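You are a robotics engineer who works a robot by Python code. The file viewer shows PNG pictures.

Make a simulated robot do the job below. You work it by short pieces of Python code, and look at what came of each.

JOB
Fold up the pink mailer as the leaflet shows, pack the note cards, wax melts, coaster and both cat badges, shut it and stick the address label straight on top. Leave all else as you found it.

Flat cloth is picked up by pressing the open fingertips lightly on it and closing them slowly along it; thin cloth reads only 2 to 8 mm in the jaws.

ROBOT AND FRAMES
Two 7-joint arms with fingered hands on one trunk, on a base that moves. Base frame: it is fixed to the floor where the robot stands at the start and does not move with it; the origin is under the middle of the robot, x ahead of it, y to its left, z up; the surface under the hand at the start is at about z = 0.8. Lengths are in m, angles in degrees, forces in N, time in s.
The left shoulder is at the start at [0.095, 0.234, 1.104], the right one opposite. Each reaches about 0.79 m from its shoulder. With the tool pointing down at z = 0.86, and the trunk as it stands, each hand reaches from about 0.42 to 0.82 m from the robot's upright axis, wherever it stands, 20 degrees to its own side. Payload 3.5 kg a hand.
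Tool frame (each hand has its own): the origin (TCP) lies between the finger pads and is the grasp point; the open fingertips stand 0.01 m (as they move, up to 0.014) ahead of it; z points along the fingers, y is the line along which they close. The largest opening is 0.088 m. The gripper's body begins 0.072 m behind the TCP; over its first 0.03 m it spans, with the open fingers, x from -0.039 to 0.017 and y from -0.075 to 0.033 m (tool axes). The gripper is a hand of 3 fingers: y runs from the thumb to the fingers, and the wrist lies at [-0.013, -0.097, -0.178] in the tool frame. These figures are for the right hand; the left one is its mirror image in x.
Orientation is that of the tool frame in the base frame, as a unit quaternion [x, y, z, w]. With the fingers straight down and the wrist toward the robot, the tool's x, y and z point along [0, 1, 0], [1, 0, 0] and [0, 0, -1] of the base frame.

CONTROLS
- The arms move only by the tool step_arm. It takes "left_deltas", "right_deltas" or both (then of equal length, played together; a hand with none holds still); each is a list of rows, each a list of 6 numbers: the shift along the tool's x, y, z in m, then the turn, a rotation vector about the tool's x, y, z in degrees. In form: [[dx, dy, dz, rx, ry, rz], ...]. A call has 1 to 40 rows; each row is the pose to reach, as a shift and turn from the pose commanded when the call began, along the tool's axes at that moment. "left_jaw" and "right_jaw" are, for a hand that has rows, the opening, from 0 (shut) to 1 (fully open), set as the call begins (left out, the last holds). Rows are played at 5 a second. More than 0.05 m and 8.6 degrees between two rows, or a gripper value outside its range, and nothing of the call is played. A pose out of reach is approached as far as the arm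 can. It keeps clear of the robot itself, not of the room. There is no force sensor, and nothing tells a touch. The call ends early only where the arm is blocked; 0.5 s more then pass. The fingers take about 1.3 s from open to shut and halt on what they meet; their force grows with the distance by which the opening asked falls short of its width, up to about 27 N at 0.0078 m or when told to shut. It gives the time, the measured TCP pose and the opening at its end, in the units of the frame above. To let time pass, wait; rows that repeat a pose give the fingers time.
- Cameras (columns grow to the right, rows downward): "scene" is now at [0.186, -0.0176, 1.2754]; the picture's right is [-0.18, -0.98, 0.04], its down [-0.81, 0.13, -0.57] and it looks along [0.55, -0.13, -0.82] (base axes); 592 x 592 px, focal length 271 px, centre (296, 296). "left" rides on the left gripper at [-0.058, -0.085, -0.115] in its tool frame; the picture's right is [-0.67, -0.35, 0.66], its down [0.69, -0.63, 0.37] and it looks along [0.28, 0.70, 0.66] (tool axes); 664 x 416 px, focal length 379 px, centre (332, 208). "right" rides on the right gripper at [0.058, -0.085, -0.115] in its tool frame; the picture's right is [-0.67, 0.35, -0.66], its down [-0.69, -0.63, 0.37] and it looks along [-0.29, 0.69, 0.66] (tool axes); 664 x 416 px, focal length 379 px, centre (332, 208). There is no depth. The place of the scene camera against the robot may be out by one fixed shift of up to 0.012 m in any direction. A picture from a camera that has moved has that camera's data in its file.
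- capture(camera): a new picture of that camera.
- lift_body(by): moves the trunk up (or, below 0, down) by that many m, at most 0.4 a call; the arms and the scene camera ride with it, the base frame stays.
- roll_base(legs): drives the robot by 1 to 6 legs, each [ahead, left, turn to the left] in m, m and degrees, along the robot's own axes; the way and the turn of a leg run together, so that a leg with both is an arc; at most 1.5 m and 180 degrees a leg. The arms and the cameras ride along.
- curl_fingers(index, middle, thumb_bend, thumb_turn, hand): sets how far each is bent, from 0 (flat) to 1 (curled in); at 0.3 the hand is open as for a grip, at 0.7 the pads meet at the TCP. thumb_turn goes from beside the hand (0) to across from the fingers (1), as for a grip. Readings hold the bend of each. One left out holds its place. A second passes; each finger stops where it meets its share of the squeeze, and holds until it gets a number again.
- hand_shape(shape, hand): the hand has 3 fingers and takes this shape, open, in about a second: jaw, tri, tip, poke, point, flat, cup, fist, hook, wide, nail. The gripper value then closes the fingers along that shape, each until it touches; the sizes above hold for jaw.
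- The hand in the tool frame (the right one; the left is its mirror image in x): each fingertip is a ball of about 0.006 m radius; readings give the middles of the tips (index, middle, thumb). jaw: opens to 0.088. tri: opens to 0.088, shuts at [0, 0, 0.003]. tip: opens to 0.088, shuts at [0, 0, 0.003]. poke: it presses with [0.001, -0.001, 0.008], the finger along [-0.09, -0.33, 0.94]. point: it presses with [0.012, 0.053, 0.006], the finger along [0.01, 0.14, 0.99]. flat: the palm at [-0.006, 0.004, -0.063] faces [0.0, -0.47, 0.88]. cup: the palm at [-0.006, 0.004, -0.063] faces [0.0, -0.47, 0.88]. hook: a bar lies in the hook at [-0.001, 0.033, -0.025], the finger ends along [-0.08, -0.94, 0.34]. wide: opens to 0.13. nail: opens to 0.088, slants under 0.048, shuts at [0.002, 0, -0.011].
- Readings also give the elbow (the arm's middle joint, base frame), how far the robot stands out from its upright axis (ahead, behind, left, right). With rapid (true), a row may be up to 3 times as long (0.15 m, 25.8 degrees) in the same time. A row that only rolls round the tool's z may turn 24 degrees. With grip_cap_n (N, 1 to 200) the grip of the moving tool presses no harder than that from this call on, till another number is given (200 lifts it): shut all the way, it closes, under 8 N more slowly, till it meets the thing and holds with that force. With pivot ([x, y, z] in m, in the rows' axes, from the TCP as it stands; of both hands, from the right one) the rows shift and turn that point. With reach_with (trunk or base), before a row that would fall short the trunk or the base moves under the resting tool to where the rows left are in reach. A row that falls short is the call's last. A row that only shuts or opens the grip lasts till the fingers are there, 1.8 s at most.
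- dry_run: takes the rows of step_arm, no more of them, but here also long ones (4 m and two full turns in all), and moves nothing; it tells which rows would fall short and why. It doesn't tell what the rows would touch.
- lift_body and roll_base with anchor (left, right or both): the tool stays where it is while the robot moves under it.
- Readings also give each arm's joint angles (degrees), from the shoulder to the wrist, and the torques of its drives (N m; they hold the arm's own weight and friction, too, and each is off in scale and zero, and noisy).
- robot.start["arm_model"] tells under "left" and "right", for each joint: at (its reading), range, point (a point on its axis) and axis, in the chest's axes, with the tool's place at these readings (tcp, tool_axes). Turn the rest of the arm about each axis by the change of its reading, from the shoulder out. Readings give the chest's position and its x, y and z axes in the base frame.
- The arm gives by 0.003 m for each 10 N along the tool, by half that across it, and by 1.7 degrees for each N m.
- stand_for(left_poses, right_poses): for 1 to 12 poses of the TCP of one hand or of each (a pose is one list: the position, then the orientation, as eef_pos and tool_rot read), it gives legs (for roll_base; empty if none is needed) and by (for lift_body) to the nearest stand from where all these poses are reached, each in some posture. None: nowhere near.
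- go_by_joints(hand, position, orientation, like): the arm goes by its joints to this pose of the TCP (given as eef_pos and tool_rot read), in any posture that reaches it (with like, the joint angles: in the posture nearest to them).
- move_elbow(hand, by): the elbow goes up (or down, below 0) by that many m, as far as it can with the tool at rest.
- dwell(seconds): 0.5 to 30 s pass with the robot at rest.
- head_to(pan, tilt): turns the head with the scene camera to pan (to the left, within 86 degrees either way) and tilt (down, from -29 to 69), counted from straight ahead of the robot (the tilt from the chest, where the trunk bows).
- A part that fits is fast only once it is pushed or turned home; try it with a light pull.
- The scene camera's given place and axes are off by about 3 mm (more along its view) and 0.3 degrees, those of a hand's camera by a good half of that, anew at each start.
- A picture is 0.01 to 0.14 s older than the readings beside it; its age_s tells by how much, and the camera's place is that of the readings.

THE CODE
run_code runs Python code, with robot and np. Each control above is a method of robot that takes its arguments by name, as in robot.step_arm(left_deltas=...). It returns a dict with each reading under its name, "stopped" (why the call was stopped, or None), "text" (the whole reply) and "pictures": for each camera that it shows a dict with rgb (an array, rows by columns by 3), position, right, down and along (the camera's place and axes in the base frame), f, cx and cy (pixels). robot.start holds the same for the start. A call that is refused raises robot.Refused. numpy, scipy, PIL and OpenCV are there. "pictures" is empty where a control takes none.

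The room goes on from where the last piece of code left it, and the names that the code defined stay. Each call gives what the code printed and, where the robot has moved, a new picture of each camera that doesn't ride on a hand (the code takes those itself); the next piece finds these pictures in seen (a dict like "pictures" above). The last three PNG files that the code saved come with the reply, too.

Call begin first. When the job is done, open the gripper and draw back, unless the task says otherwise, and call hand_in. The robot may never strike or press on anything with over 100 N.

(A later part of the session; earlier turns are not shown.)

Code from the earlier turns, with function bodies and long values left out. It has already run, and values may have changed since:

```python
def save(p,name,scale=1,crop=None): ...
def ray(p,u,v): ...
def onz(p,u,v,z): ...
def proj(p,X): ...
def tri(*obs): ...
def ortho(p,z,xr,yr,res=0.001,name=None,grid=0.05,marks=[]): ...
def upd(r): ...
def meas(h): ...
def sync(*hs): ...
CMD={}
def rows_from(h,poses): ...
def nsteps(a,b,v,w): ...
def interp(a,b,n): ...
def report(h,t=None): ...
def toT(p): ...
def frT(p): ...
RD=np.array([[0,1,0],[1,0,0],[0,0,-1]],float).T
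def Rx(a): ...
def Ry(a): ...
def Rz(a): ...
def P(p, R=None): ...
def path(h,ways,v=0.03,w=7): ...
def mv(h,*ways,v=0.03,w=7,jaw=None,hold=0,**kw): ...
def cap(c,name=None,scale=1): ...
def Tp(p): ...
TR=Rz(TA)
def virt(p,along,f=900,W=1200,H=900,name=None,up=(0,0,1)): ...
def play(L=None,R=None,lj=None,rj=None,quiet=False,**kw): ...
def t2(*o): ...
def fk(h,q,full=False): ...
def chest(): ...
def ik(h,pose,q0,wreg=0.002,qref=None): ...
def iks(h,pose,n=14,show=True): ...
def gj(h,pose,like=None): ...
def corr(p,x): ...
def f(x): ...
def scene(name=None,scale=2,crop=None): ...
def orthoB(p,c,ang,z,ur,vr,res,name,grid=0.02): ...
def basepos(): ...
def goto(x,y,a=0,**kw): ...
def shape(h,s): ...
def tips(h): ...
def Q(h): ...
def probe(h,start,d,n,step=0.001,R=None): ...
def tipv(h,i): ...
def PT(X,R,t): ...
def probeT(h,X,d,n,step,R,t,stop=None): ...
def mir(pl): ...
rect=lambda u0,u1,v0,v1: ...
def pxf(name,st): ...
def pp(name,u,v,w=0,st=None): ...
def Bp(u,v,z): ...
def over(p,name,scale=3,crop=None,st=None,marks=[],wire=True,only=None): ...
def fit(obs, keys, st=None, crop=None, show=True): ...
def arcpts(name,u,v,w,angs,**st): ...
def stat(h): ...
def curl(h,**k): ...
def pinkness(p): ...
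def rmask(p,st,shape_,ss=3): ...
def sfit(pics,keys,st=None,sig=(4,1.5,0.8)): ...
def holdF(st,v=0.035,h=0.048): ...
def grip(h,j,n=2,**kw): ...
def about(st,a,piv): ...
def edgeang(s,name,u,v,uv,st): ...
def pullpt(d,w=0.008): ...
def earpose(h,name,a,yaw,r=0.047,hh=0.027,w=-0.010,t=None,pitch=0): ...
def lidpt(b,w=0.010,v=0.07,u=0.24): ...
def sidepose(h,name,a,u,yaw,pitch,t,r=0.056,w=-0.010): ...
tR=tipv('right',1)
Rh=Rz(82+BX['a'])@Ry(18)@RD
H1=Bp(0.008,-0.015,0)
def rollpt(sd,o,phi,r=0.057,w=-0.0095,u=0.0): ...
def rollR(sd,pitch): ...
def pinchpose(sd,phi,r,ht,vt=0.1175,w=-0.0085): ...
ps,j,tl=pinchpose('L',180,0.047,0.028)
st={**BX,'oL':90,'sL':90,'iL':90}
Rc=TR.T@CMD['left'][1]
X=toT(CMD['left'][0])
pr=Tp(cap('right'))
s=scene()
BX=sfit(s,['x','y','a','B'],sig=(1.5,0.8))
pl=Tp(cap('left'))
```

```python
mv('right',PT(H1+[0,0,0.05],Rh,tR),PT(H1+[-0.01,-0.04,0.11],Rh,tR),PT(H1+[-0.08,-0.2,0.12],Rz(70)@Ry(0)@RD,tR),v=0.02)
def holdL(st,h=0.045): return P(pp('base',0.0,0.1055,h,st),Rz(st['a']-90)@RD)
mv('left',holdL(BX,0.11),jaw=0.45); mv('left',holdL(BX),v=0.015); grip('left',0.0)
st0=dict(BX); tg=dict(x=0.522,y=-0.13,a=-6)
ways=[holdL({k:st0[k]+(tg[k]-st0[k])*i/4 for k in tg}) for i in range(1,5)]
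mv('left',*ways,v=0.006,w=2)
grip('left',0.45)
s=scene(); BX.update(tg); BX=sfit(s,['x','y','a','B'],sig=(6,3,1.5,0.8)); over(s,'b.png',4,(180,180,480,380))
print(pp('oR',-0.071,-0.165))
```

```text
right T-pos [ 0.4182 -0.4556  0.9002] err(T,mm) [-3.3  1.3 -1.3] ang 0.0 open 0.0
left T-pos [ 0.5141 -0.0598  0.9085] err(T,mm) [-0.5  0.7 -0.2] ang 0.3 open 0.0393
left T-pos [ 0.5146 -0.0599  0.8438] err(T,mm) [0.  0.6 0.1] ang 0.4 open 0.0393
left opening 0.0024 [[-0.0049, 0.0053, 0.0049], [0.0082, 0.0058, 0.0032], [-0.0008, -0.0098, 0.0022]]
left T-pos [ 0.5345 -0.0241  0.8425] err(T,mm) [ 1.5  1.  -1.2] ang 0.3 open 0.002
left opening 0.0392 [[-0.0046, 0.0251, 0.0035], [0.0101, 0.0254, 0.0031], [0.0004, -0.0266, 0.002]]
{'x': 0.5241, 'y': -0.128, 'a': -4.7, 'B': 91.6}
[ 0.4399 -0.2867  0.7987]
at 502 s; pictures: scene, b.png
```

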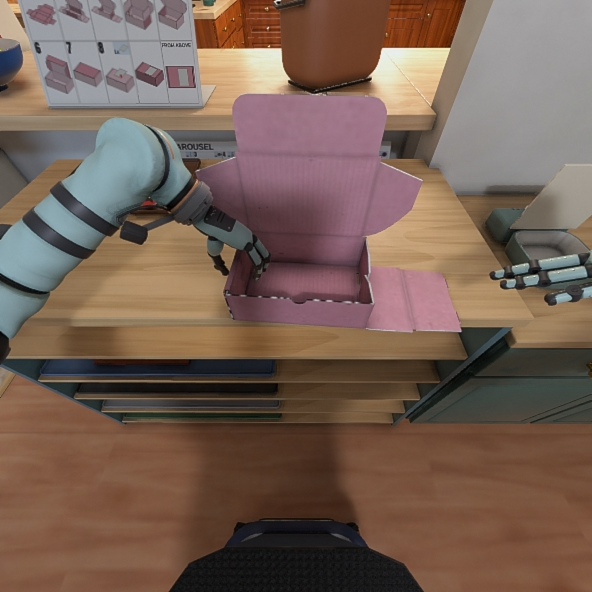

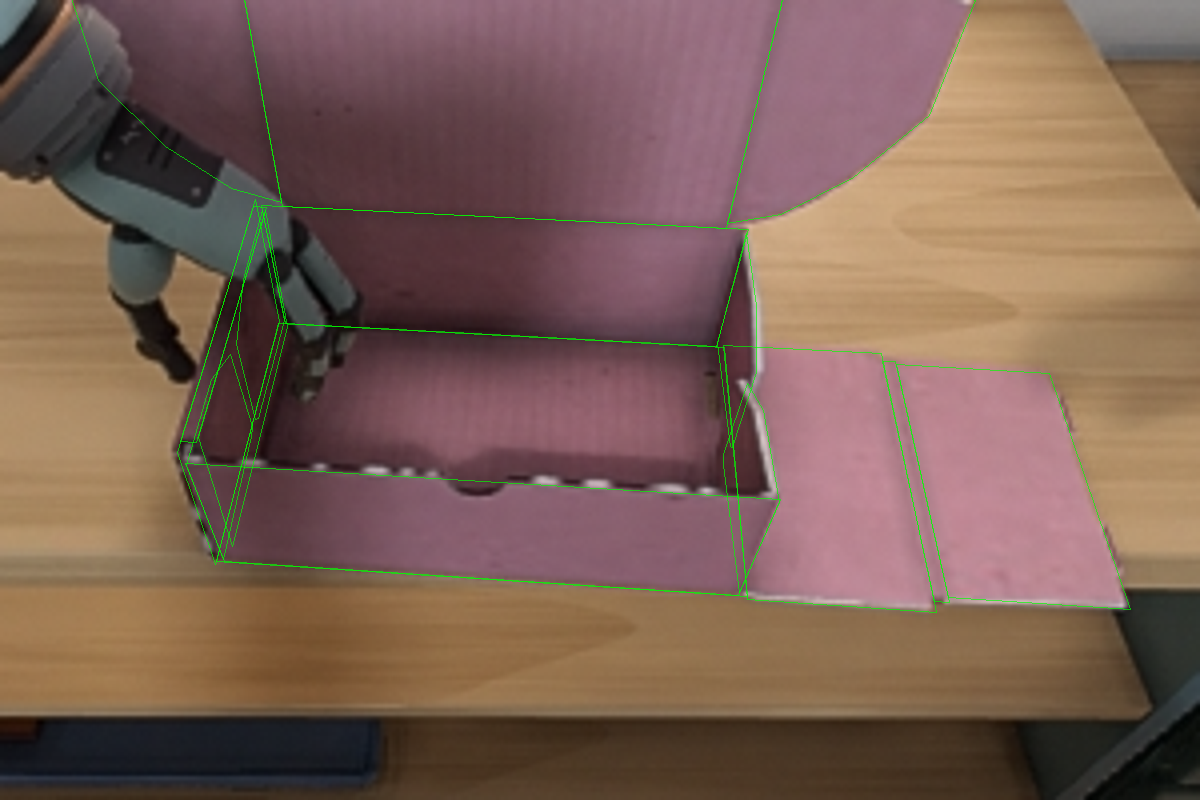

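```python
mv('left',holdL(BX,0.13),v=0.02)
shape('left','flat'); upd(robot.dwell(seconds=1)); tL=tipv('left',1); print(tL)
Rl=Rz(-84+BX['a'])@Ry(18)@RD; H0=Bp(0.008,0.013,0)
mv('left',PT(H0+[0,0,0.10],Rl,tL),PT(H0+[0,0,0.02],Rl,tL),v=0.015,w=5)
mv('left',PT(H0+[0,0,0.002],Rl,tL),v=0.005); stat('left')
p_out=sidepose('right','oR',0,-0.095,66,-26,tR,w=-0.022); p_in=sidepose('right','oR',0,-0.060,66,-26,tR,w=-0.022)
print(Q('right'))
mv('right',(p_out[0]+[0,0,0.12],p_out[1]),p_out,v=0.02)
mv('right',p_in,v=0.01); print(Q('right'),tips('right'))
ways=[sidepose('right','oR',a,-0.060+0.058*np.clip((a-24)/48,0,1),66+18*np.clip((a-24)/48,0,1),-26+12*np.clip((a-24)/48,0,1),tR) for a in range(0,73,6)]
mv('right',*ways,v=0.008,w=4)
stat('left')
s=scene(); BX.update(oR=70); BX=sfit(s,['x','y','a','oR'],sig=(3,1.5,0.8)); over(s,'b.png',4,(180,160,480,380))
```

```text
left T-pos [ 0.5323 -0.0219  0.9281] err(T,mm) [-0.4  1.  -0.6] ang 0.2 open 0.0392
[ 0.0091  0.0893 -0.017 ]
left T-pos [ 0.5224 -0.0243  0.8301] err(T,mm) [ 0.6  1.5 -0. ] ang 0.3 open 0.0807
left T-pos [ 0.5229 -0.0241  0.8147] err(T,mm) [1.  1.7 2.6] ang 1.3 open 0.0807
left T-pos [ 0.5229 -0.0241  0.8147] err(T,mm) [1.  1.7 2.6] ang 1.3 open 0.0807
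   tips  [[0.5149, -0.108, 0.8108], [0.534, -0.1164, 0.8065], [0.4897, -0.0822, 0.8393]] [0.0, 0.0, 0.7, 0.0] [9.12, 3.7, 2.25, 1.07, 0.04, -0.07, -0.07]
[60.6, 113.8, -42.8, 113.1, 159.6, -69.0, -39.6]
NOTE: ['right hand out of reach, approached as far as the arm can: row 9 (row 9: joint 3, 5 at its end (1 is at the shoulder); short by 0.022 m and 0.0 degrees)']
right T-pos [ 0.3707 -0.3453  0.823 ] err(T,mm) [ -2.2  -1.5 101. ] ang 0.1 open 0.0
Traceback (most recent call last):
  File "code83", line 9, in <module>
    mv('right',(p_out[0]+[0,0,0.12],p_out[1]),p_out,v=0.02)
    ~~^^^^^^^^^^^^^^^^^^^^^^^^^^^^^^^^^^^^^^^^^^^^^^^^^^^^^
  File "code5", line 55, in mv
    return play(L=ps,lj=jaw,**kw) if h=='left' else play(R=ps,rj=jaw,**kw)
                                                    ~~~~^^^^^^^^^^^^^^^^^^
  File "code11", line 25, in play
    raise RuntimeError('move ended short: %s %s'%(r['stopped'],big))
RuntimeError: move ended short: None ['right']
at 511 s; pictures: scene
```

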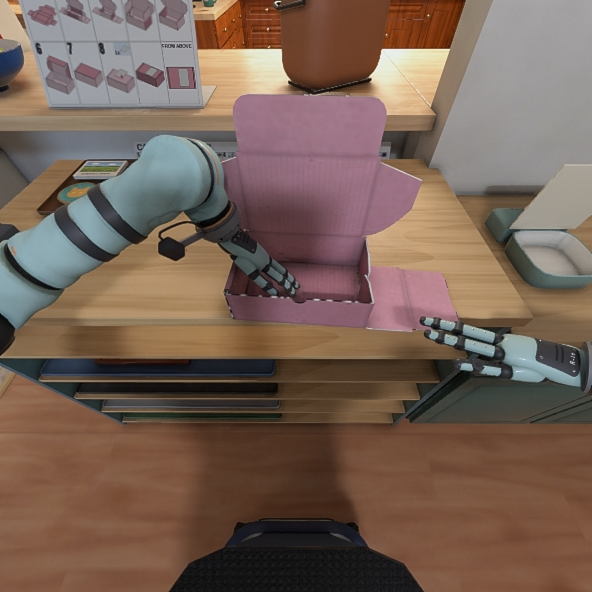

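```python
pf=P([0.40,-0.40,0.98],Rz(60)@Ry(-12)@RD)
mv('right',pf,v=0.025)
gj('right',pf,[23.5, 86.3, 28.1, 121.5, 144.1, -86.3, 7.5])
mv('right',(p_out[0]+[0,0,0.12],p_out[1]),p_out,v=0.02)
mv('right',p_in,v=0.01); print(Q('right'),tips('right'))
ways=[sidepose('right','oR',a,-0.060+0.058*np.clip((a-24)/48,0,1),66+18*np.clip((a-24)/48,0,1),-26+12*np.clip((a-24)/48,0,1),tR) for a in range(0,73,6)]
mv('right',*ways,v=0.008,w=4)
stat('left')
s=scene(); BX.update(oR=70); BX=sfit(s,['x','y','a','oR'],sig=(3,1.5,0.8)); over(s,'b.png',4,(180,160,480,380))
```

```text
right T-pos [ 0.4018 -0.3986  0.9802] err(T,mm) [1.8 1.4 0.2] ang 0.3 open 0.0
right T-pos [ 0.3997 -0.4003  0.9795] err(T,mm) [-0.3 -0.3 -0.5] ang 0.3 open 0.0
None [22.4, 85.7, 29.0, 120.6, 144.6, -87.5, 6.6]
right T-pos [ 0.3722 -0.3422  0.7213] err(T,mm) [-0.6  1.6 -0.7] ang 0.1 open 0.0
right T-pos [ 0.4077 -0.3466  0.7217] err(T,mm) [-0.   0.  -0.3] ang 0.1 open 0.0
[8.4, 38.7, 10.3, 120.7, 109.4, -76.8, -27.8] [[ 0.4301 -0.2855  0.7769]
 [ 0.4504 -0.2865  0.7741]
 [ 0.3907 -0.3071  0.7775]]
right T-pos [ 0.4883 -0.3434  0.8094] err(T,mm) [ 1.6 -1.  -1.1] ang 0.2 open 0.0
left T-pos [ 0.5222 -0.0269  0.8155] err(T,mm) [ 0.3 -1.1  3.4] ang 1.5 open 0.0807
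   tips  [[0.5142, -0.1108, 0.8119], [0.5333, -0.1163, 0.8071], [0.489, -0.0849, 0.8403]] [0.0, 0.0, 0.7, 0.0] [8.64, 5.52, 1.44, 0.58, -0.23, -0.86, 0.07]
{'x': 0.5243, 'y': -0.1278, 'a': -4.7, 'oR': 68.1}
at 527 s; pictures: scene, b.png
```

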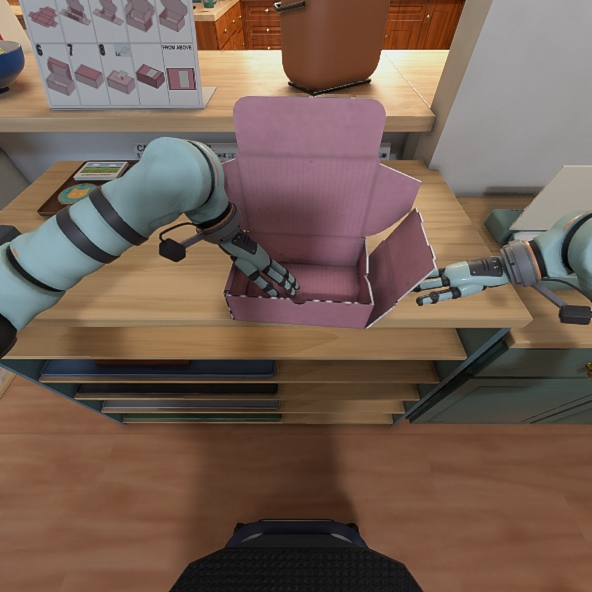

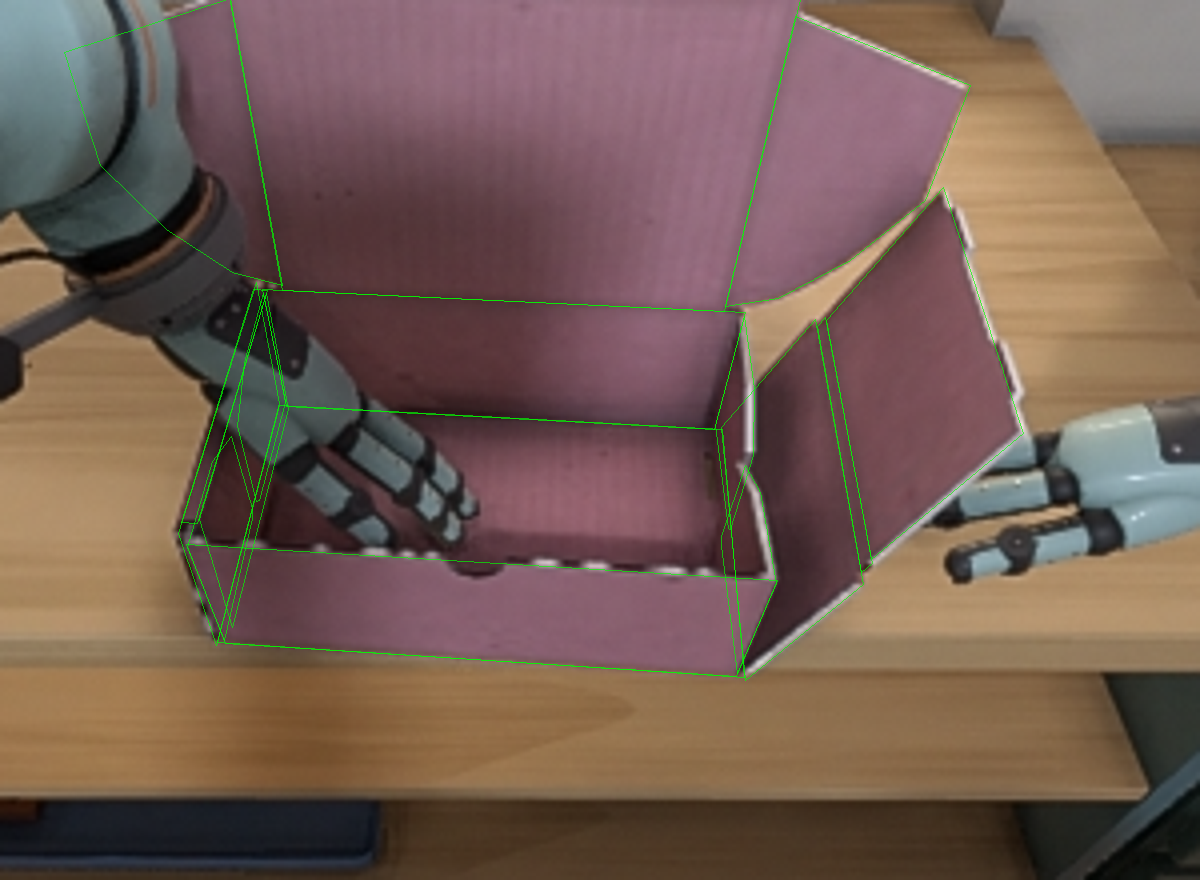

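```python
ways=[sidepose('right','oR',a,-0.002,84,-14,tR,r=0.058) for a in (76,80,84,88,91,93)]
mv('right',*ways,v=0.005,w=4)
upd(robot.dwell(seconds=3))
s=scene(); BX.update(oR=90); over(s,'a.png',4,(180,160,480,380))
ways=[sidepose('right','oR',a,-0.002,84,-14,tR,r=0.058) for a in (82,72,62,52)]
mv('right',*ways,v=0.01,w=4)
mv('right',PT(Bp(-0.005,-0.21,0.04),Rz(84+BX['a'])@Ry(-14)@RD,tR),PT(Bp(-0.005,-0.26,0.12),Rz(85+BX['a'])@Ry(-20)@RD,tR),v=0.02)
shape('right','jaw'); r=grip('right',0.74,4); tJ=(tipv('right',0)+tipv('right',1))/2; print(tJ)
s=scene(); BX.update(oR=62); BX=sfit(s,['x','y','a','B','oR'],sig=(3,1.5,0.8)); over(s,'b.png',4,(180,160,480,380))
```

```text
right T-pos [ 0.4891 -0.3226  0.8187] err(T,mm) [ 0.6 -0.3 -0.1] ang 0.5 open 0.0
right T-pos [ 0.4851 -0.3579  0.8006] err(T,mm) [-0.4  1.   0.7] ang 0.4 open 0.0
right T-pos [ 0.4741 -0.4617  0.8719] err(T,mm) [-1.7  0.4  0. ] ang 0.5 open 0.0
right opening 0.0661 [[0.005, 0.0376, 0.0039], [-0.009, 0.0397, 0.0031], [0.0002, -0.0388, 0.0031]]
[-0.002   0.0387  0.0035]
{'x': 0.5243, 'y': -0.1279, 'a': -4.7, 'B': 91.4, 'oR': 62.5}
at 538 s; pictures: scene, a.png, b.png
```

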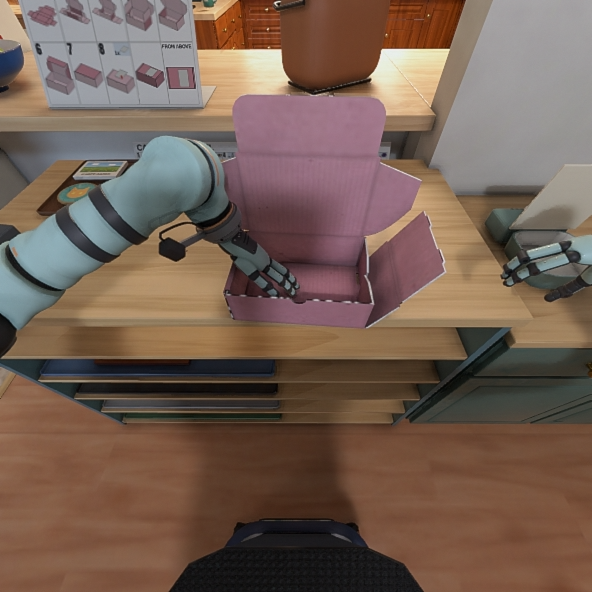

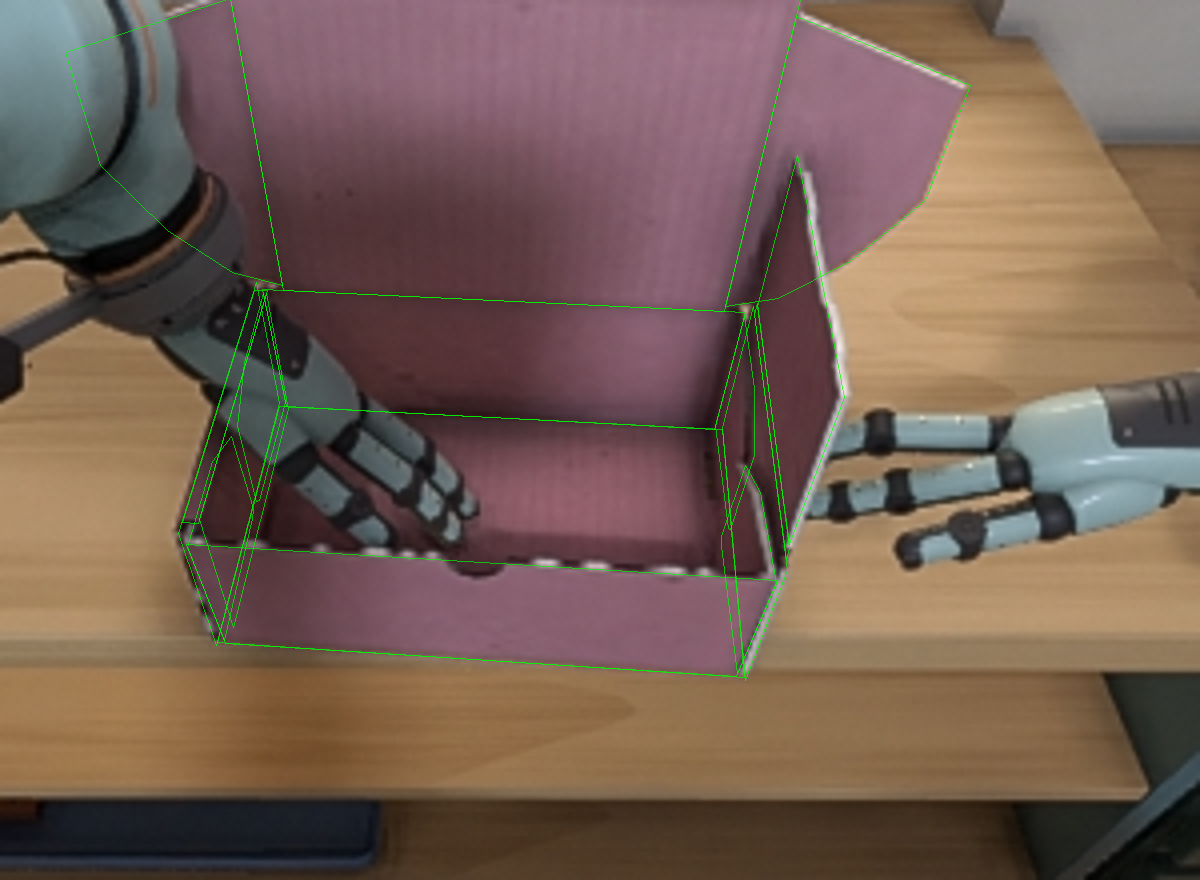

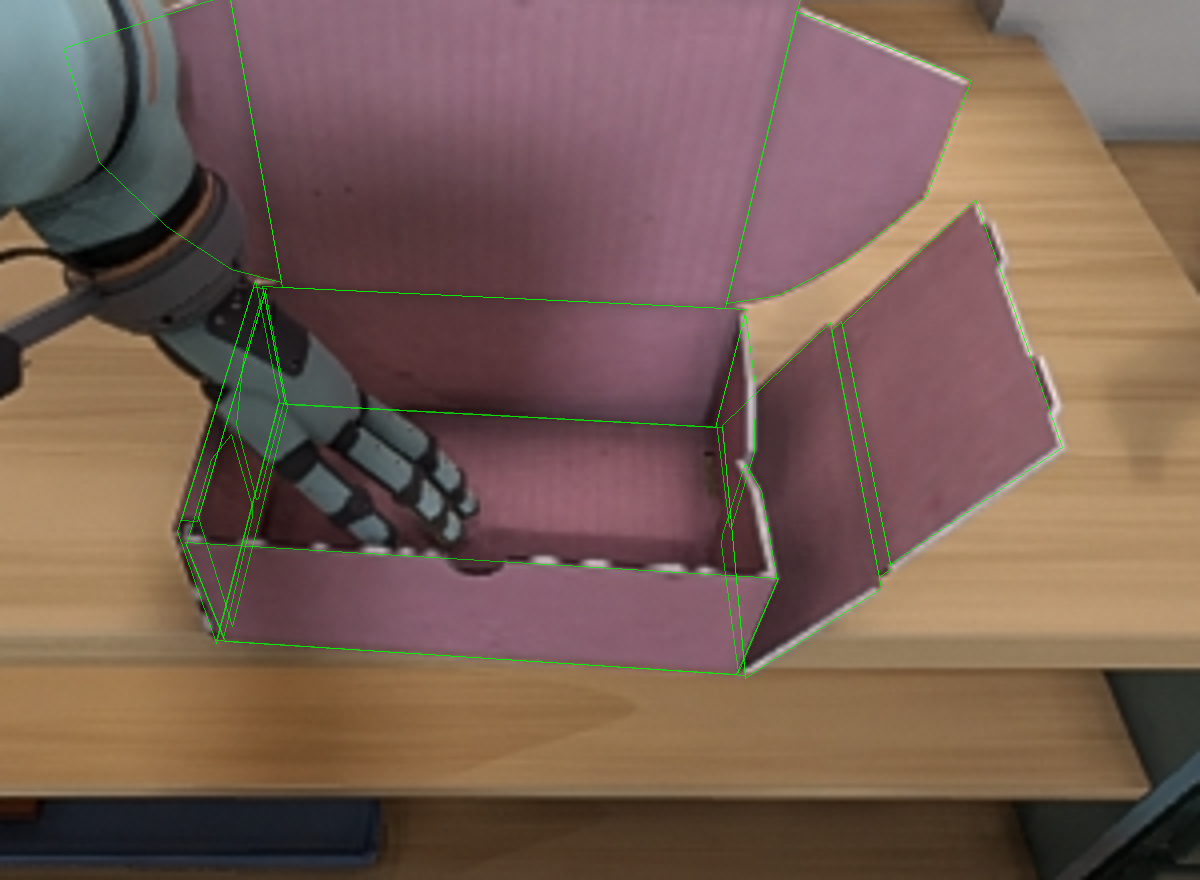

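```python
Rj=rollR('R',-25)
mv('right',PT(rollpt('R',52,0),Rj,tJ),v=0.015)
ways=[PT(rollpt('R',o,f),Rj,tJ) for o,f in [(60,0),(67,6),(74,12),(82,18),(90,24),(90,36),(90,48),(90,60),(90,70),(90,80),(90,90)]]
mv('right',*ways,v=0.007)
s=scene(); st={**BX,'oR':90,'sR':45,'iR':45}; over(s,'a.png',4,(180,160,480,380),st=st)
for phi,r_,ht in [(105,0.057,0.05),(120,0.056,0.043),(128,0.0545,0.04),(135,0.053,0.038)]:
    ps,j,tl=pinchpose('R',phi,r_,ht)
    mv('right',ps,v=0.006,w=4,jaw=float(j))
stat('left')
s=scene(); st={**BX,'oR':90,'sR':67,'iR':67}; over(s,'b.png',4,(180,160,480,380),st=st)
pl=Tp(cap('left')); over(pl,'l.png',1.5,st=st,only=['oR','sR','iR'])
```

```text
right T-pos [ 0.5033 -0.3634  0.8883] err(T,mm) [0.2 0.7 0.3] ang 0.2 open 0.0662
right T-pos [ 0.5166 -0.2108  0.8743] err(T,mm) [1.2 0.5 0.5] ang 0.3 open 0.0662
right T-pos [ 0.5183 -0.2127  0.8633] err(T,mm) [ 0.7 -2.2  0.9] ang 0.2 open 0.0481
right T-pos [ 0.5165 -0.2114  0.8519] err(T,mm) [-0.9  0.9  0.3] ang 0.4 open 0.0547
right T-pos [ 0.5179 -0.2141  0.8476] err(T,mm) [0.7 0.2 0.8] ang 0.3 open 0.0505
right T-pos [ 0.5182 -0.2155  0.8438] err(T,mm) [1.2 1.  0.5] ang 0.2 open 0.0461
left T-pos [ 0.5219 -0.0266  0.8158] err(T,mm) [ 0.  -0.8  3.7] ang 1.5 open 0.0807
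   tips  [[0.5137, -0.1105, 0.8122], [0.5322, -0.1166, 0.8065], [0.4885, -0.0846, 0.8405]] [0.0, 0.0, 0.7, 0.0] [8.78, 6.26, 1.69, 0.25, -0.3, -0.99, 0.06]
at 550 s; pictures: scene, a.png, b.png, l.png
```

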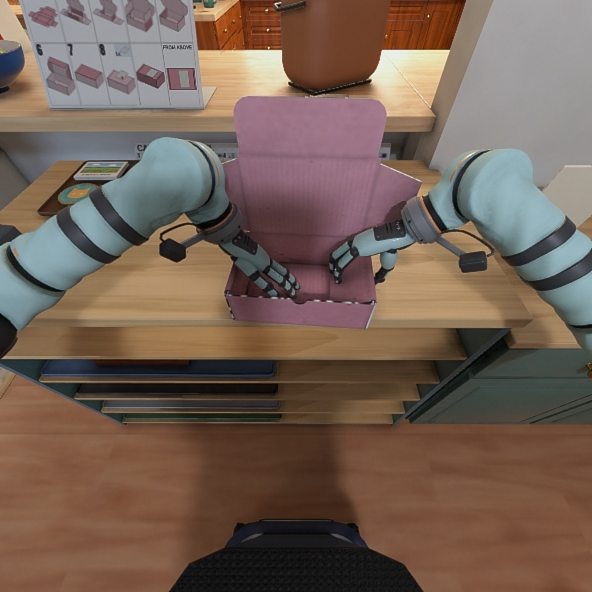

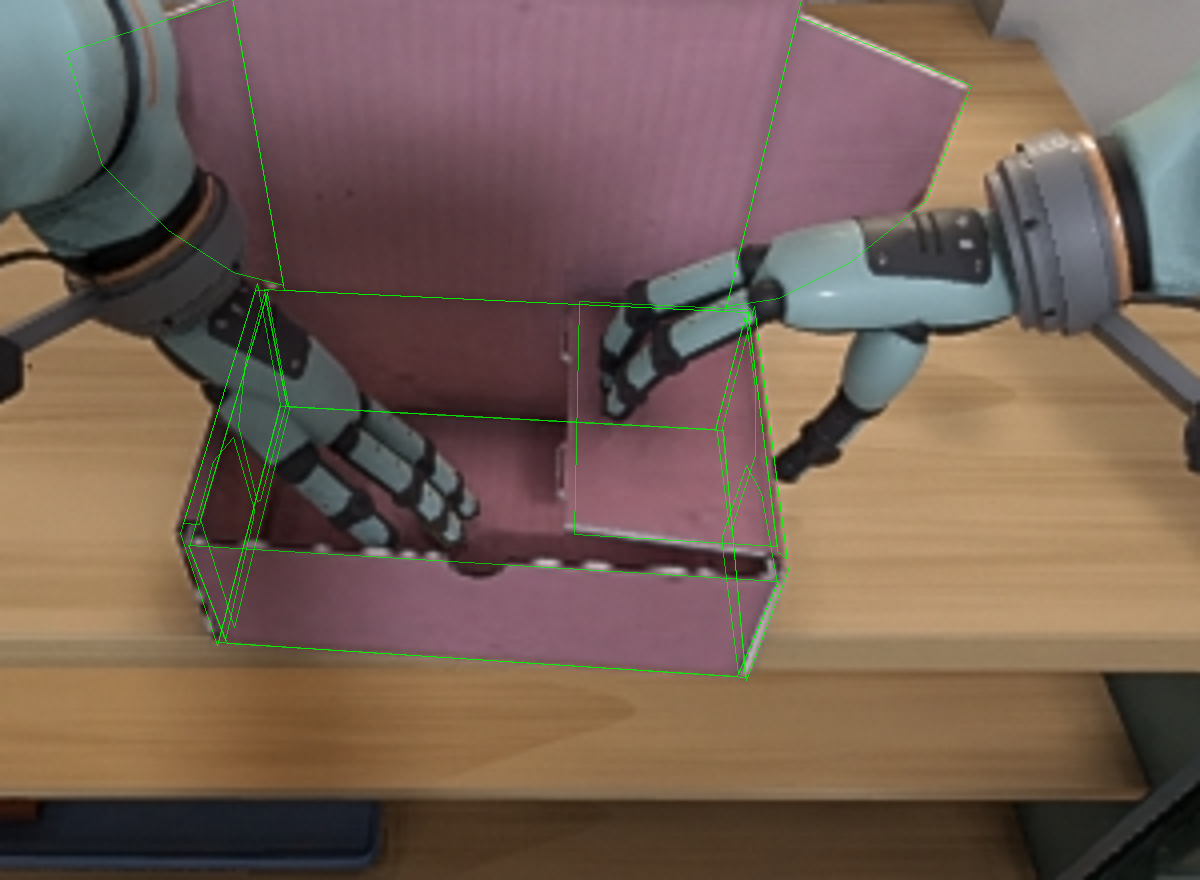

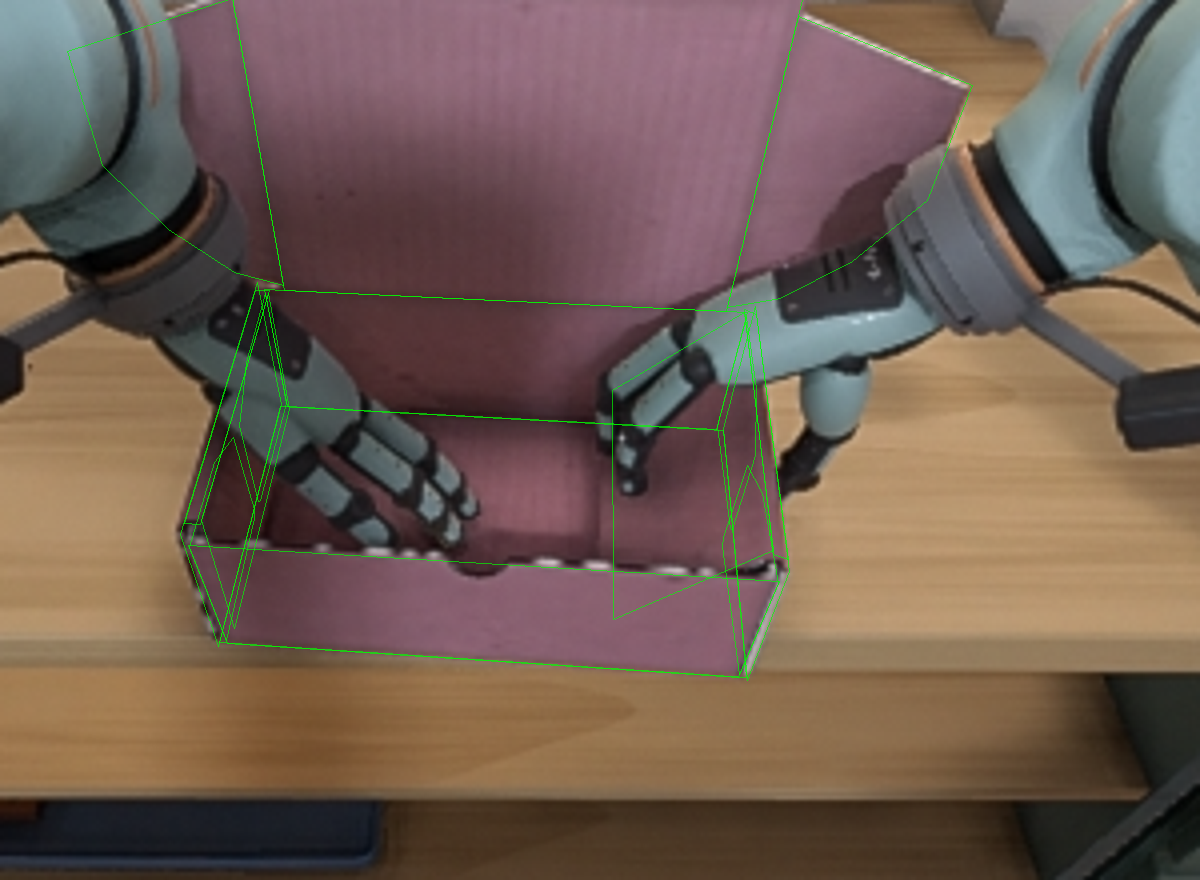

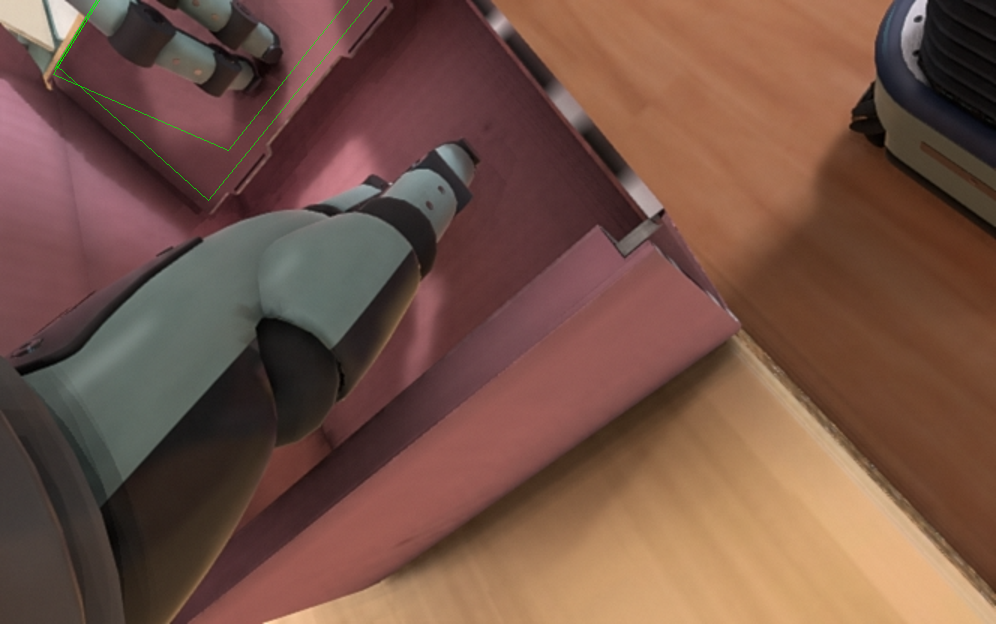

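```python
for phi,r_,ht in [(143,0.052,0.036),(151,0.051,0.032),(159,0.049,0.031),(167,0.045,0.033),(175,0.042,0.034)]:
    ps,j,tl=pinchpose('R',phi,r_,ht,vt=0.1165)
    mv('right',ps,v=0.006,w=4,jaw=float(j))
ps,j,tl=pinchpose('R',180,0.041,0.034,vt=0.115)
mv('right',ps,v=0.006,w=4,jaw=0.03,hold=6)
stat('right');stat('left')
pl=Tp(cap('left')); over(pl,'l.png',3,(0,0,400,220),wire=False)
```

```text
right T-pos [ 0.5172 -0.2178  0.8396] err(T,mm) [ 0.3  0.7 -0.1] ang 0.4 open 0.0389
right T-pos [ 0.5148 -0.2225  0.8352] err(T,mm) [-1.8 -1.2 -0.3] ang 0.3 open 0.0319
right T-pos [ 0.5156 -0.2254  0.8338] err(T,mm) [-0.8 -0.9  0.2] ang 0.1 open 0.0273
right T-pos [ 0.5154 -0.2266  0.8346] err(T,mm) [-0.8  1.3 -0.2] ang 0.3 open 0.0219
right T-pos [ 0.5147 -0.2303  0.8345] err(T,mm) [-1.2  0.7 -1. ] ang 0.7 open 0.0182
right T-pos [ 0.5158 -0.2317  0.8333] err(T,mm) [ 0.   0.3 -2.1] ang 0.2 open 0.0115
right T-pos [ 0.5158 -0.2317  0.8333] err(T,mm) [ 0.   0.3 -2.1] ang 0.2 open 0.0115
   tips  [[0.5089, -0.2221, 0.8307], [0.5254, -0.2225, 0.8322], [0.5145, -0.2382, 0.8323]] [0.69, 0.69, 0.66, 1.0] [12.56, 5.44, 5.43, 2.02, 0.77, 0.69, 0.03]
left T-pos [ 0.5221 -0.0263  0.8161] err(T,mm) [ 0.2 -0.5  4. ] ang 1.6 open 0.0807
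   tips  [[0.5139, -0.1102, 0.8127], [0.5328, -0.116, 0.8063], [0.4888, -0.0842, 0.841]] [0.0, 0.01, 0.7, 0.0] [8.32, 5.08, 1.83, 0.08, -0.31, -0.95, -0.02]
at 555 s; pictures: scene, l.png
```

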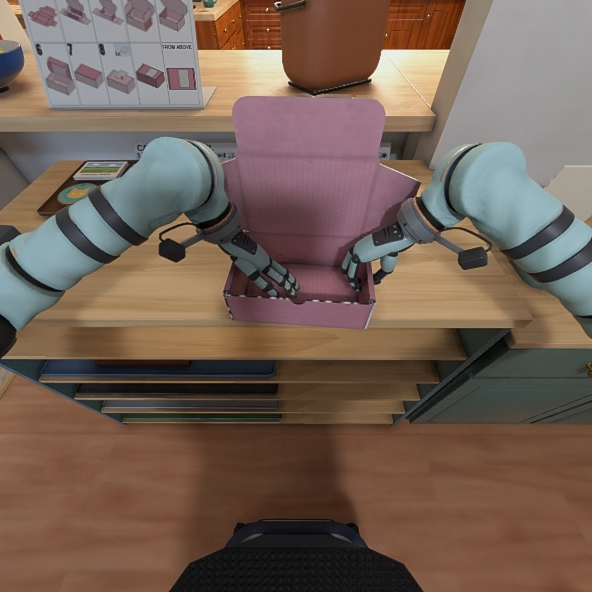

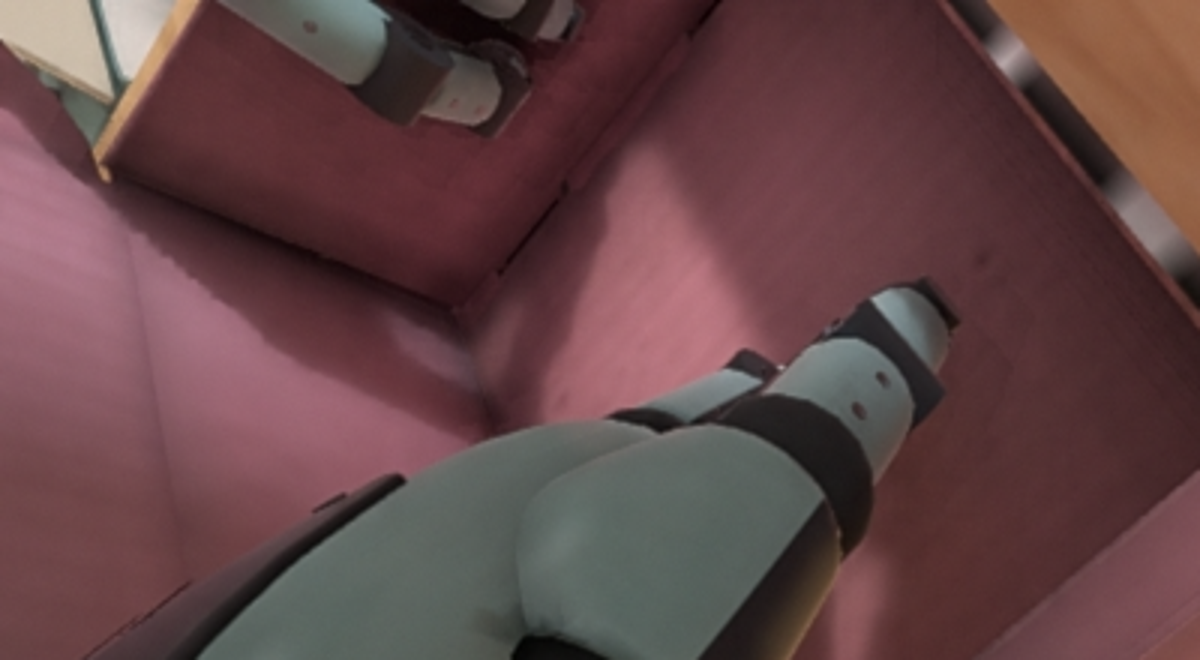

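```python
X=toT(CMD['right'][0]); Rc=TR.T@CMD['right'][1]
mv('right',P(X+[0,0,-0.0035],Rc),v=0.002,hold=6); stat('right')
grip('right',0.3,3); grip('right',0.55,3)
X=toT(CMD['right'][0]); mv('right',P(X+[0,0.004,0.08],Rc),v=0.015)
pl=Tp(cap('left')); over(pl,'l.png',3,(0,0,400,220),wire=False)
mv('right',P(X+[-0.03,-0.12,0.11],Rc),v=0.02)
mv('left',PT(H0+[0,0,0.05],Rl,tL),PT(H0+[-0.01,0.03,0.12],Rl,tL),v=0.015)
pl=Tp(cap('left')); over(pl,'a.png',2,wire=False)
mv('left',PT(H0+[-0.04,0.16,0.13],Rz(-70)@Ry(5)@RD,tL),v=0.02)
BX.update(oR=90,sR=90,iR=90,eFR=90,eBR=90,eBL=90)
s=scene(); BX=sfit(s,['x','y','a','B'],sig=(1.5,0.8)); over(s,'b.png',4,(150,160,450,380),wire=False)
```

```text
right T-pos [ 0.5156 -0.2312  0.832 ] err(T,mm) [-0.2  0.8  0.1] ang 0.4 open 0.0124
right T-pos [ 0.5156 -0.2312  0.832 ] err(T,mm) [-0.2  0.8  0.1] ang 0.4 open 0.0124
   tips  [[0.5145, -0.2223, 0.8304], [0.5251, -0.2219, 0.8309], [0.5151, -0.2378, 0.8311]] [0.69, 0.69, 0.66, 1.0] [11.09, 6.15, 4.39, 0.35, -0.66, 0.3, -0.08]
right opening 0.0258 [[0.005, 0.0188, 0.0037], [-0.0091, 0.0183, 0.0032], [0.0003, -0.0204, 0.0024]]
right opening 0.047 [[0.0044, 0.0299, 0.0041], [-0.0093, 0.0299, 0.0037], [0.0, -0.0305, 0.002]]
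right T-pos [ 0.5148 -0.2273  0.9129] err(T,mm) [-0.9  0.7  1. ] ang 0.2 open 0.047
right T-pos [ 0.4869 -0.3523  0.9417] err(T,mm) [ 1.2 -0.3 -0.2] ang 0.3 open 0.047
left T-pos [0.512  0.0049 0.9305] err(T,mm) [0.1 0.7 0.4] ang 0.2 open 0.0807
left T-pos [0.454  0.1271 0.9211] err(T,mm) [0.4 1.  1.6] ang 0.1 open 0.0807
{'x': 0.5239, 'y': -0.1252, 'a': -5.1, 'B': 91.4}
at 569 s; pictures: scene, l.png, a.png, b.png
```

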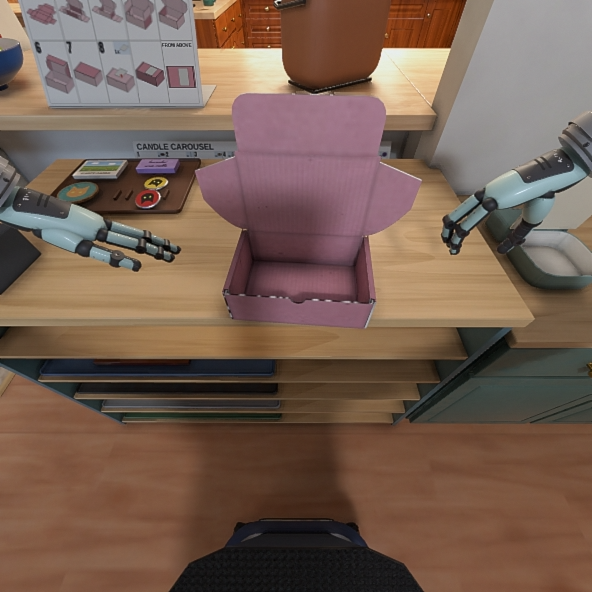

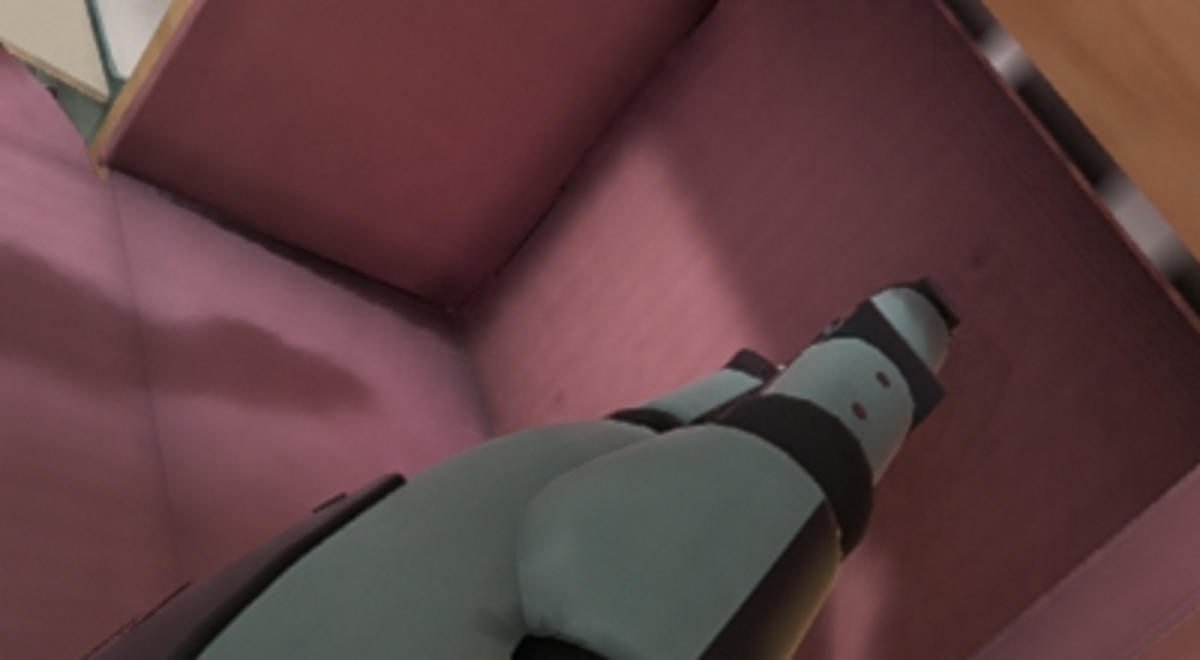

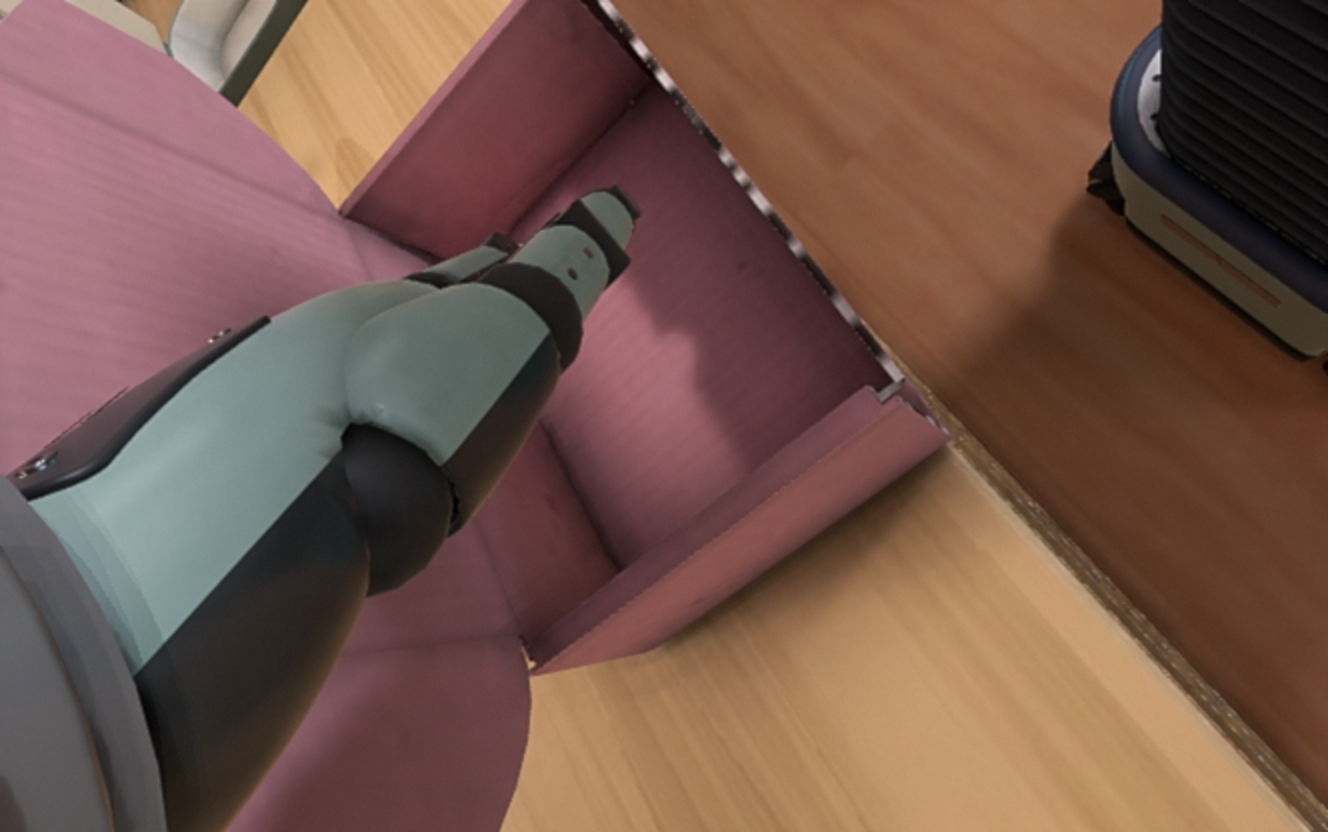

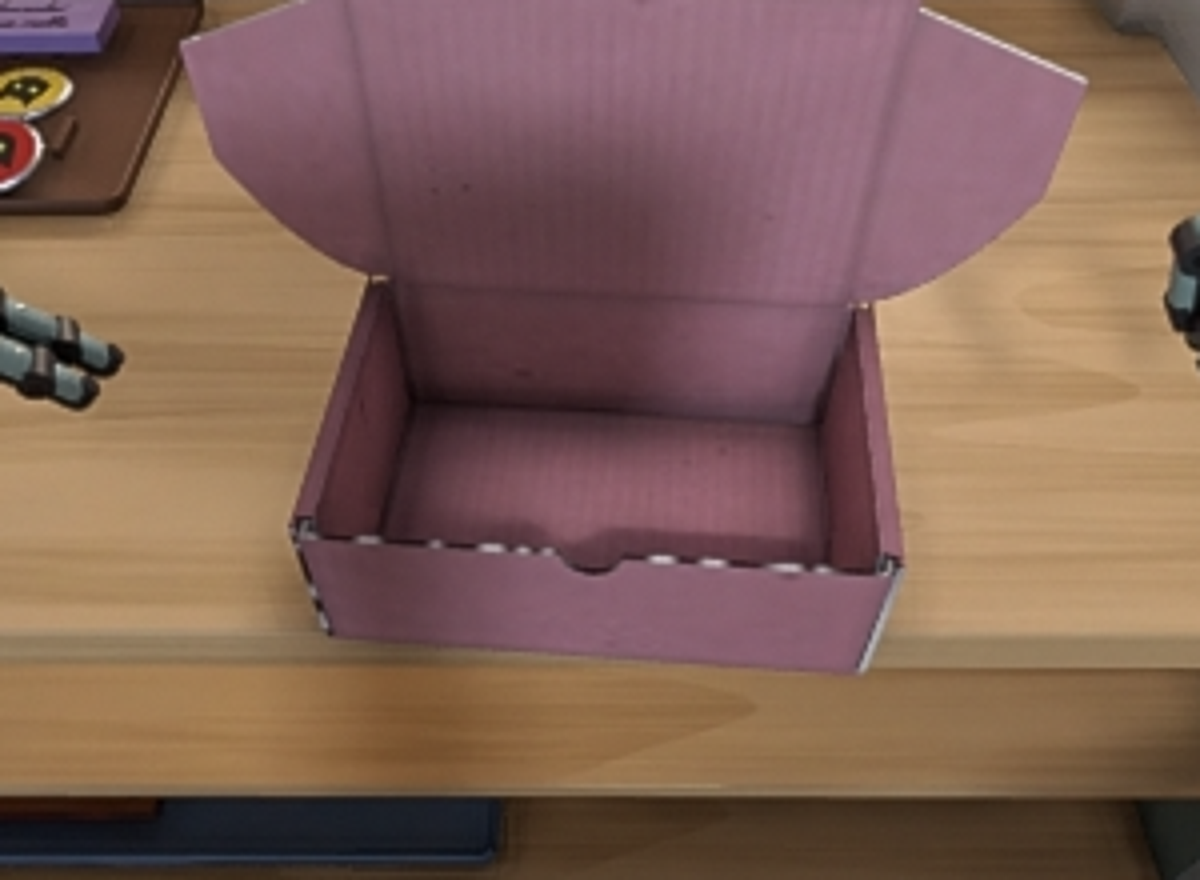

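```python
shape('left','jaw')
mv('right',P([0.45,-0.42,1.0],Rz(50)@RD))
goto(0.04,-0.10)
s=scene(); BX=sfit(s,['x','y','a'],sig=(3,1.5,0.8))
mv('left',holdL(BX,0.12),jaw=0.45); mv('left',holdL(BX),v=0.015); grip('left',0.0)
st0=dict(BX); tg=dict(x=0.635,y=-0.09,a=0)
ways=[holdL({k:st0[k]+(tg[k]-st0[k])*i/4 for k in tg}) for i in range(1,5)]
mv('left',*ways,v=0.008,w=2)
grip('left',0.45)
BX.update(tg)
mv('left',holdL(BX,0.12),P([0.58,0.16,0.96],Rz(-40)@RD),v=0.02)
s=scene(); BX=sfit(s,['x','y','a','B'],sig=(6,3,1.5,0.8)); over(s,'b.png',3,(100,60,500,380))
```

```text
right T-pos [ 0.4499 -0.4205  0.9979] err(T,mm) [-0.1 -0.5 -2.1] ang 0.3 open 0.047
base [ 0.0344 -0.1017  0.2   ] None
{'x': 0.5237, 'y': -0.1248, 'a': -5.1}
left T-pos [ 0.5333 -0.0197  0.9169] err(T,mm) [ 0.2  0.  -1.8] ang 0.3 open 0.0384
left T-pos [ 0.5348 -0.0204  0.8426] err(T,mm) [ 1.7 -0.6 -1.1] ang 0.1 open 0.0401
left opening 0.0055 [[-0.0051, 0.007, 0.0026], [0.0089, 0.0083, 0.0035], [0.0002, -0.0082, 0.0022]]
left T-pos [0.6352 0.0158 0.8429] err(T,mm) [ 0.2  0.3 -0.8] ang 0.2 open 0.0054
left opening 0.0386 [[-0.0048, 0.0261, 0.0044], [0.0089, 0.0265, 0.0029], [0.0003, -0.0261, 0.0025]]
left T-pos [0.5813 0.1608 0.9591] err(T,mm) [ 1.3  0.8 -0.9] ang 0.2 open 0.0386
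{'x': 0.6252, 'y': -0.0891, 'a': -5.3, 'B': 91.8}
at 589 s; pictures: scene, b.png
```

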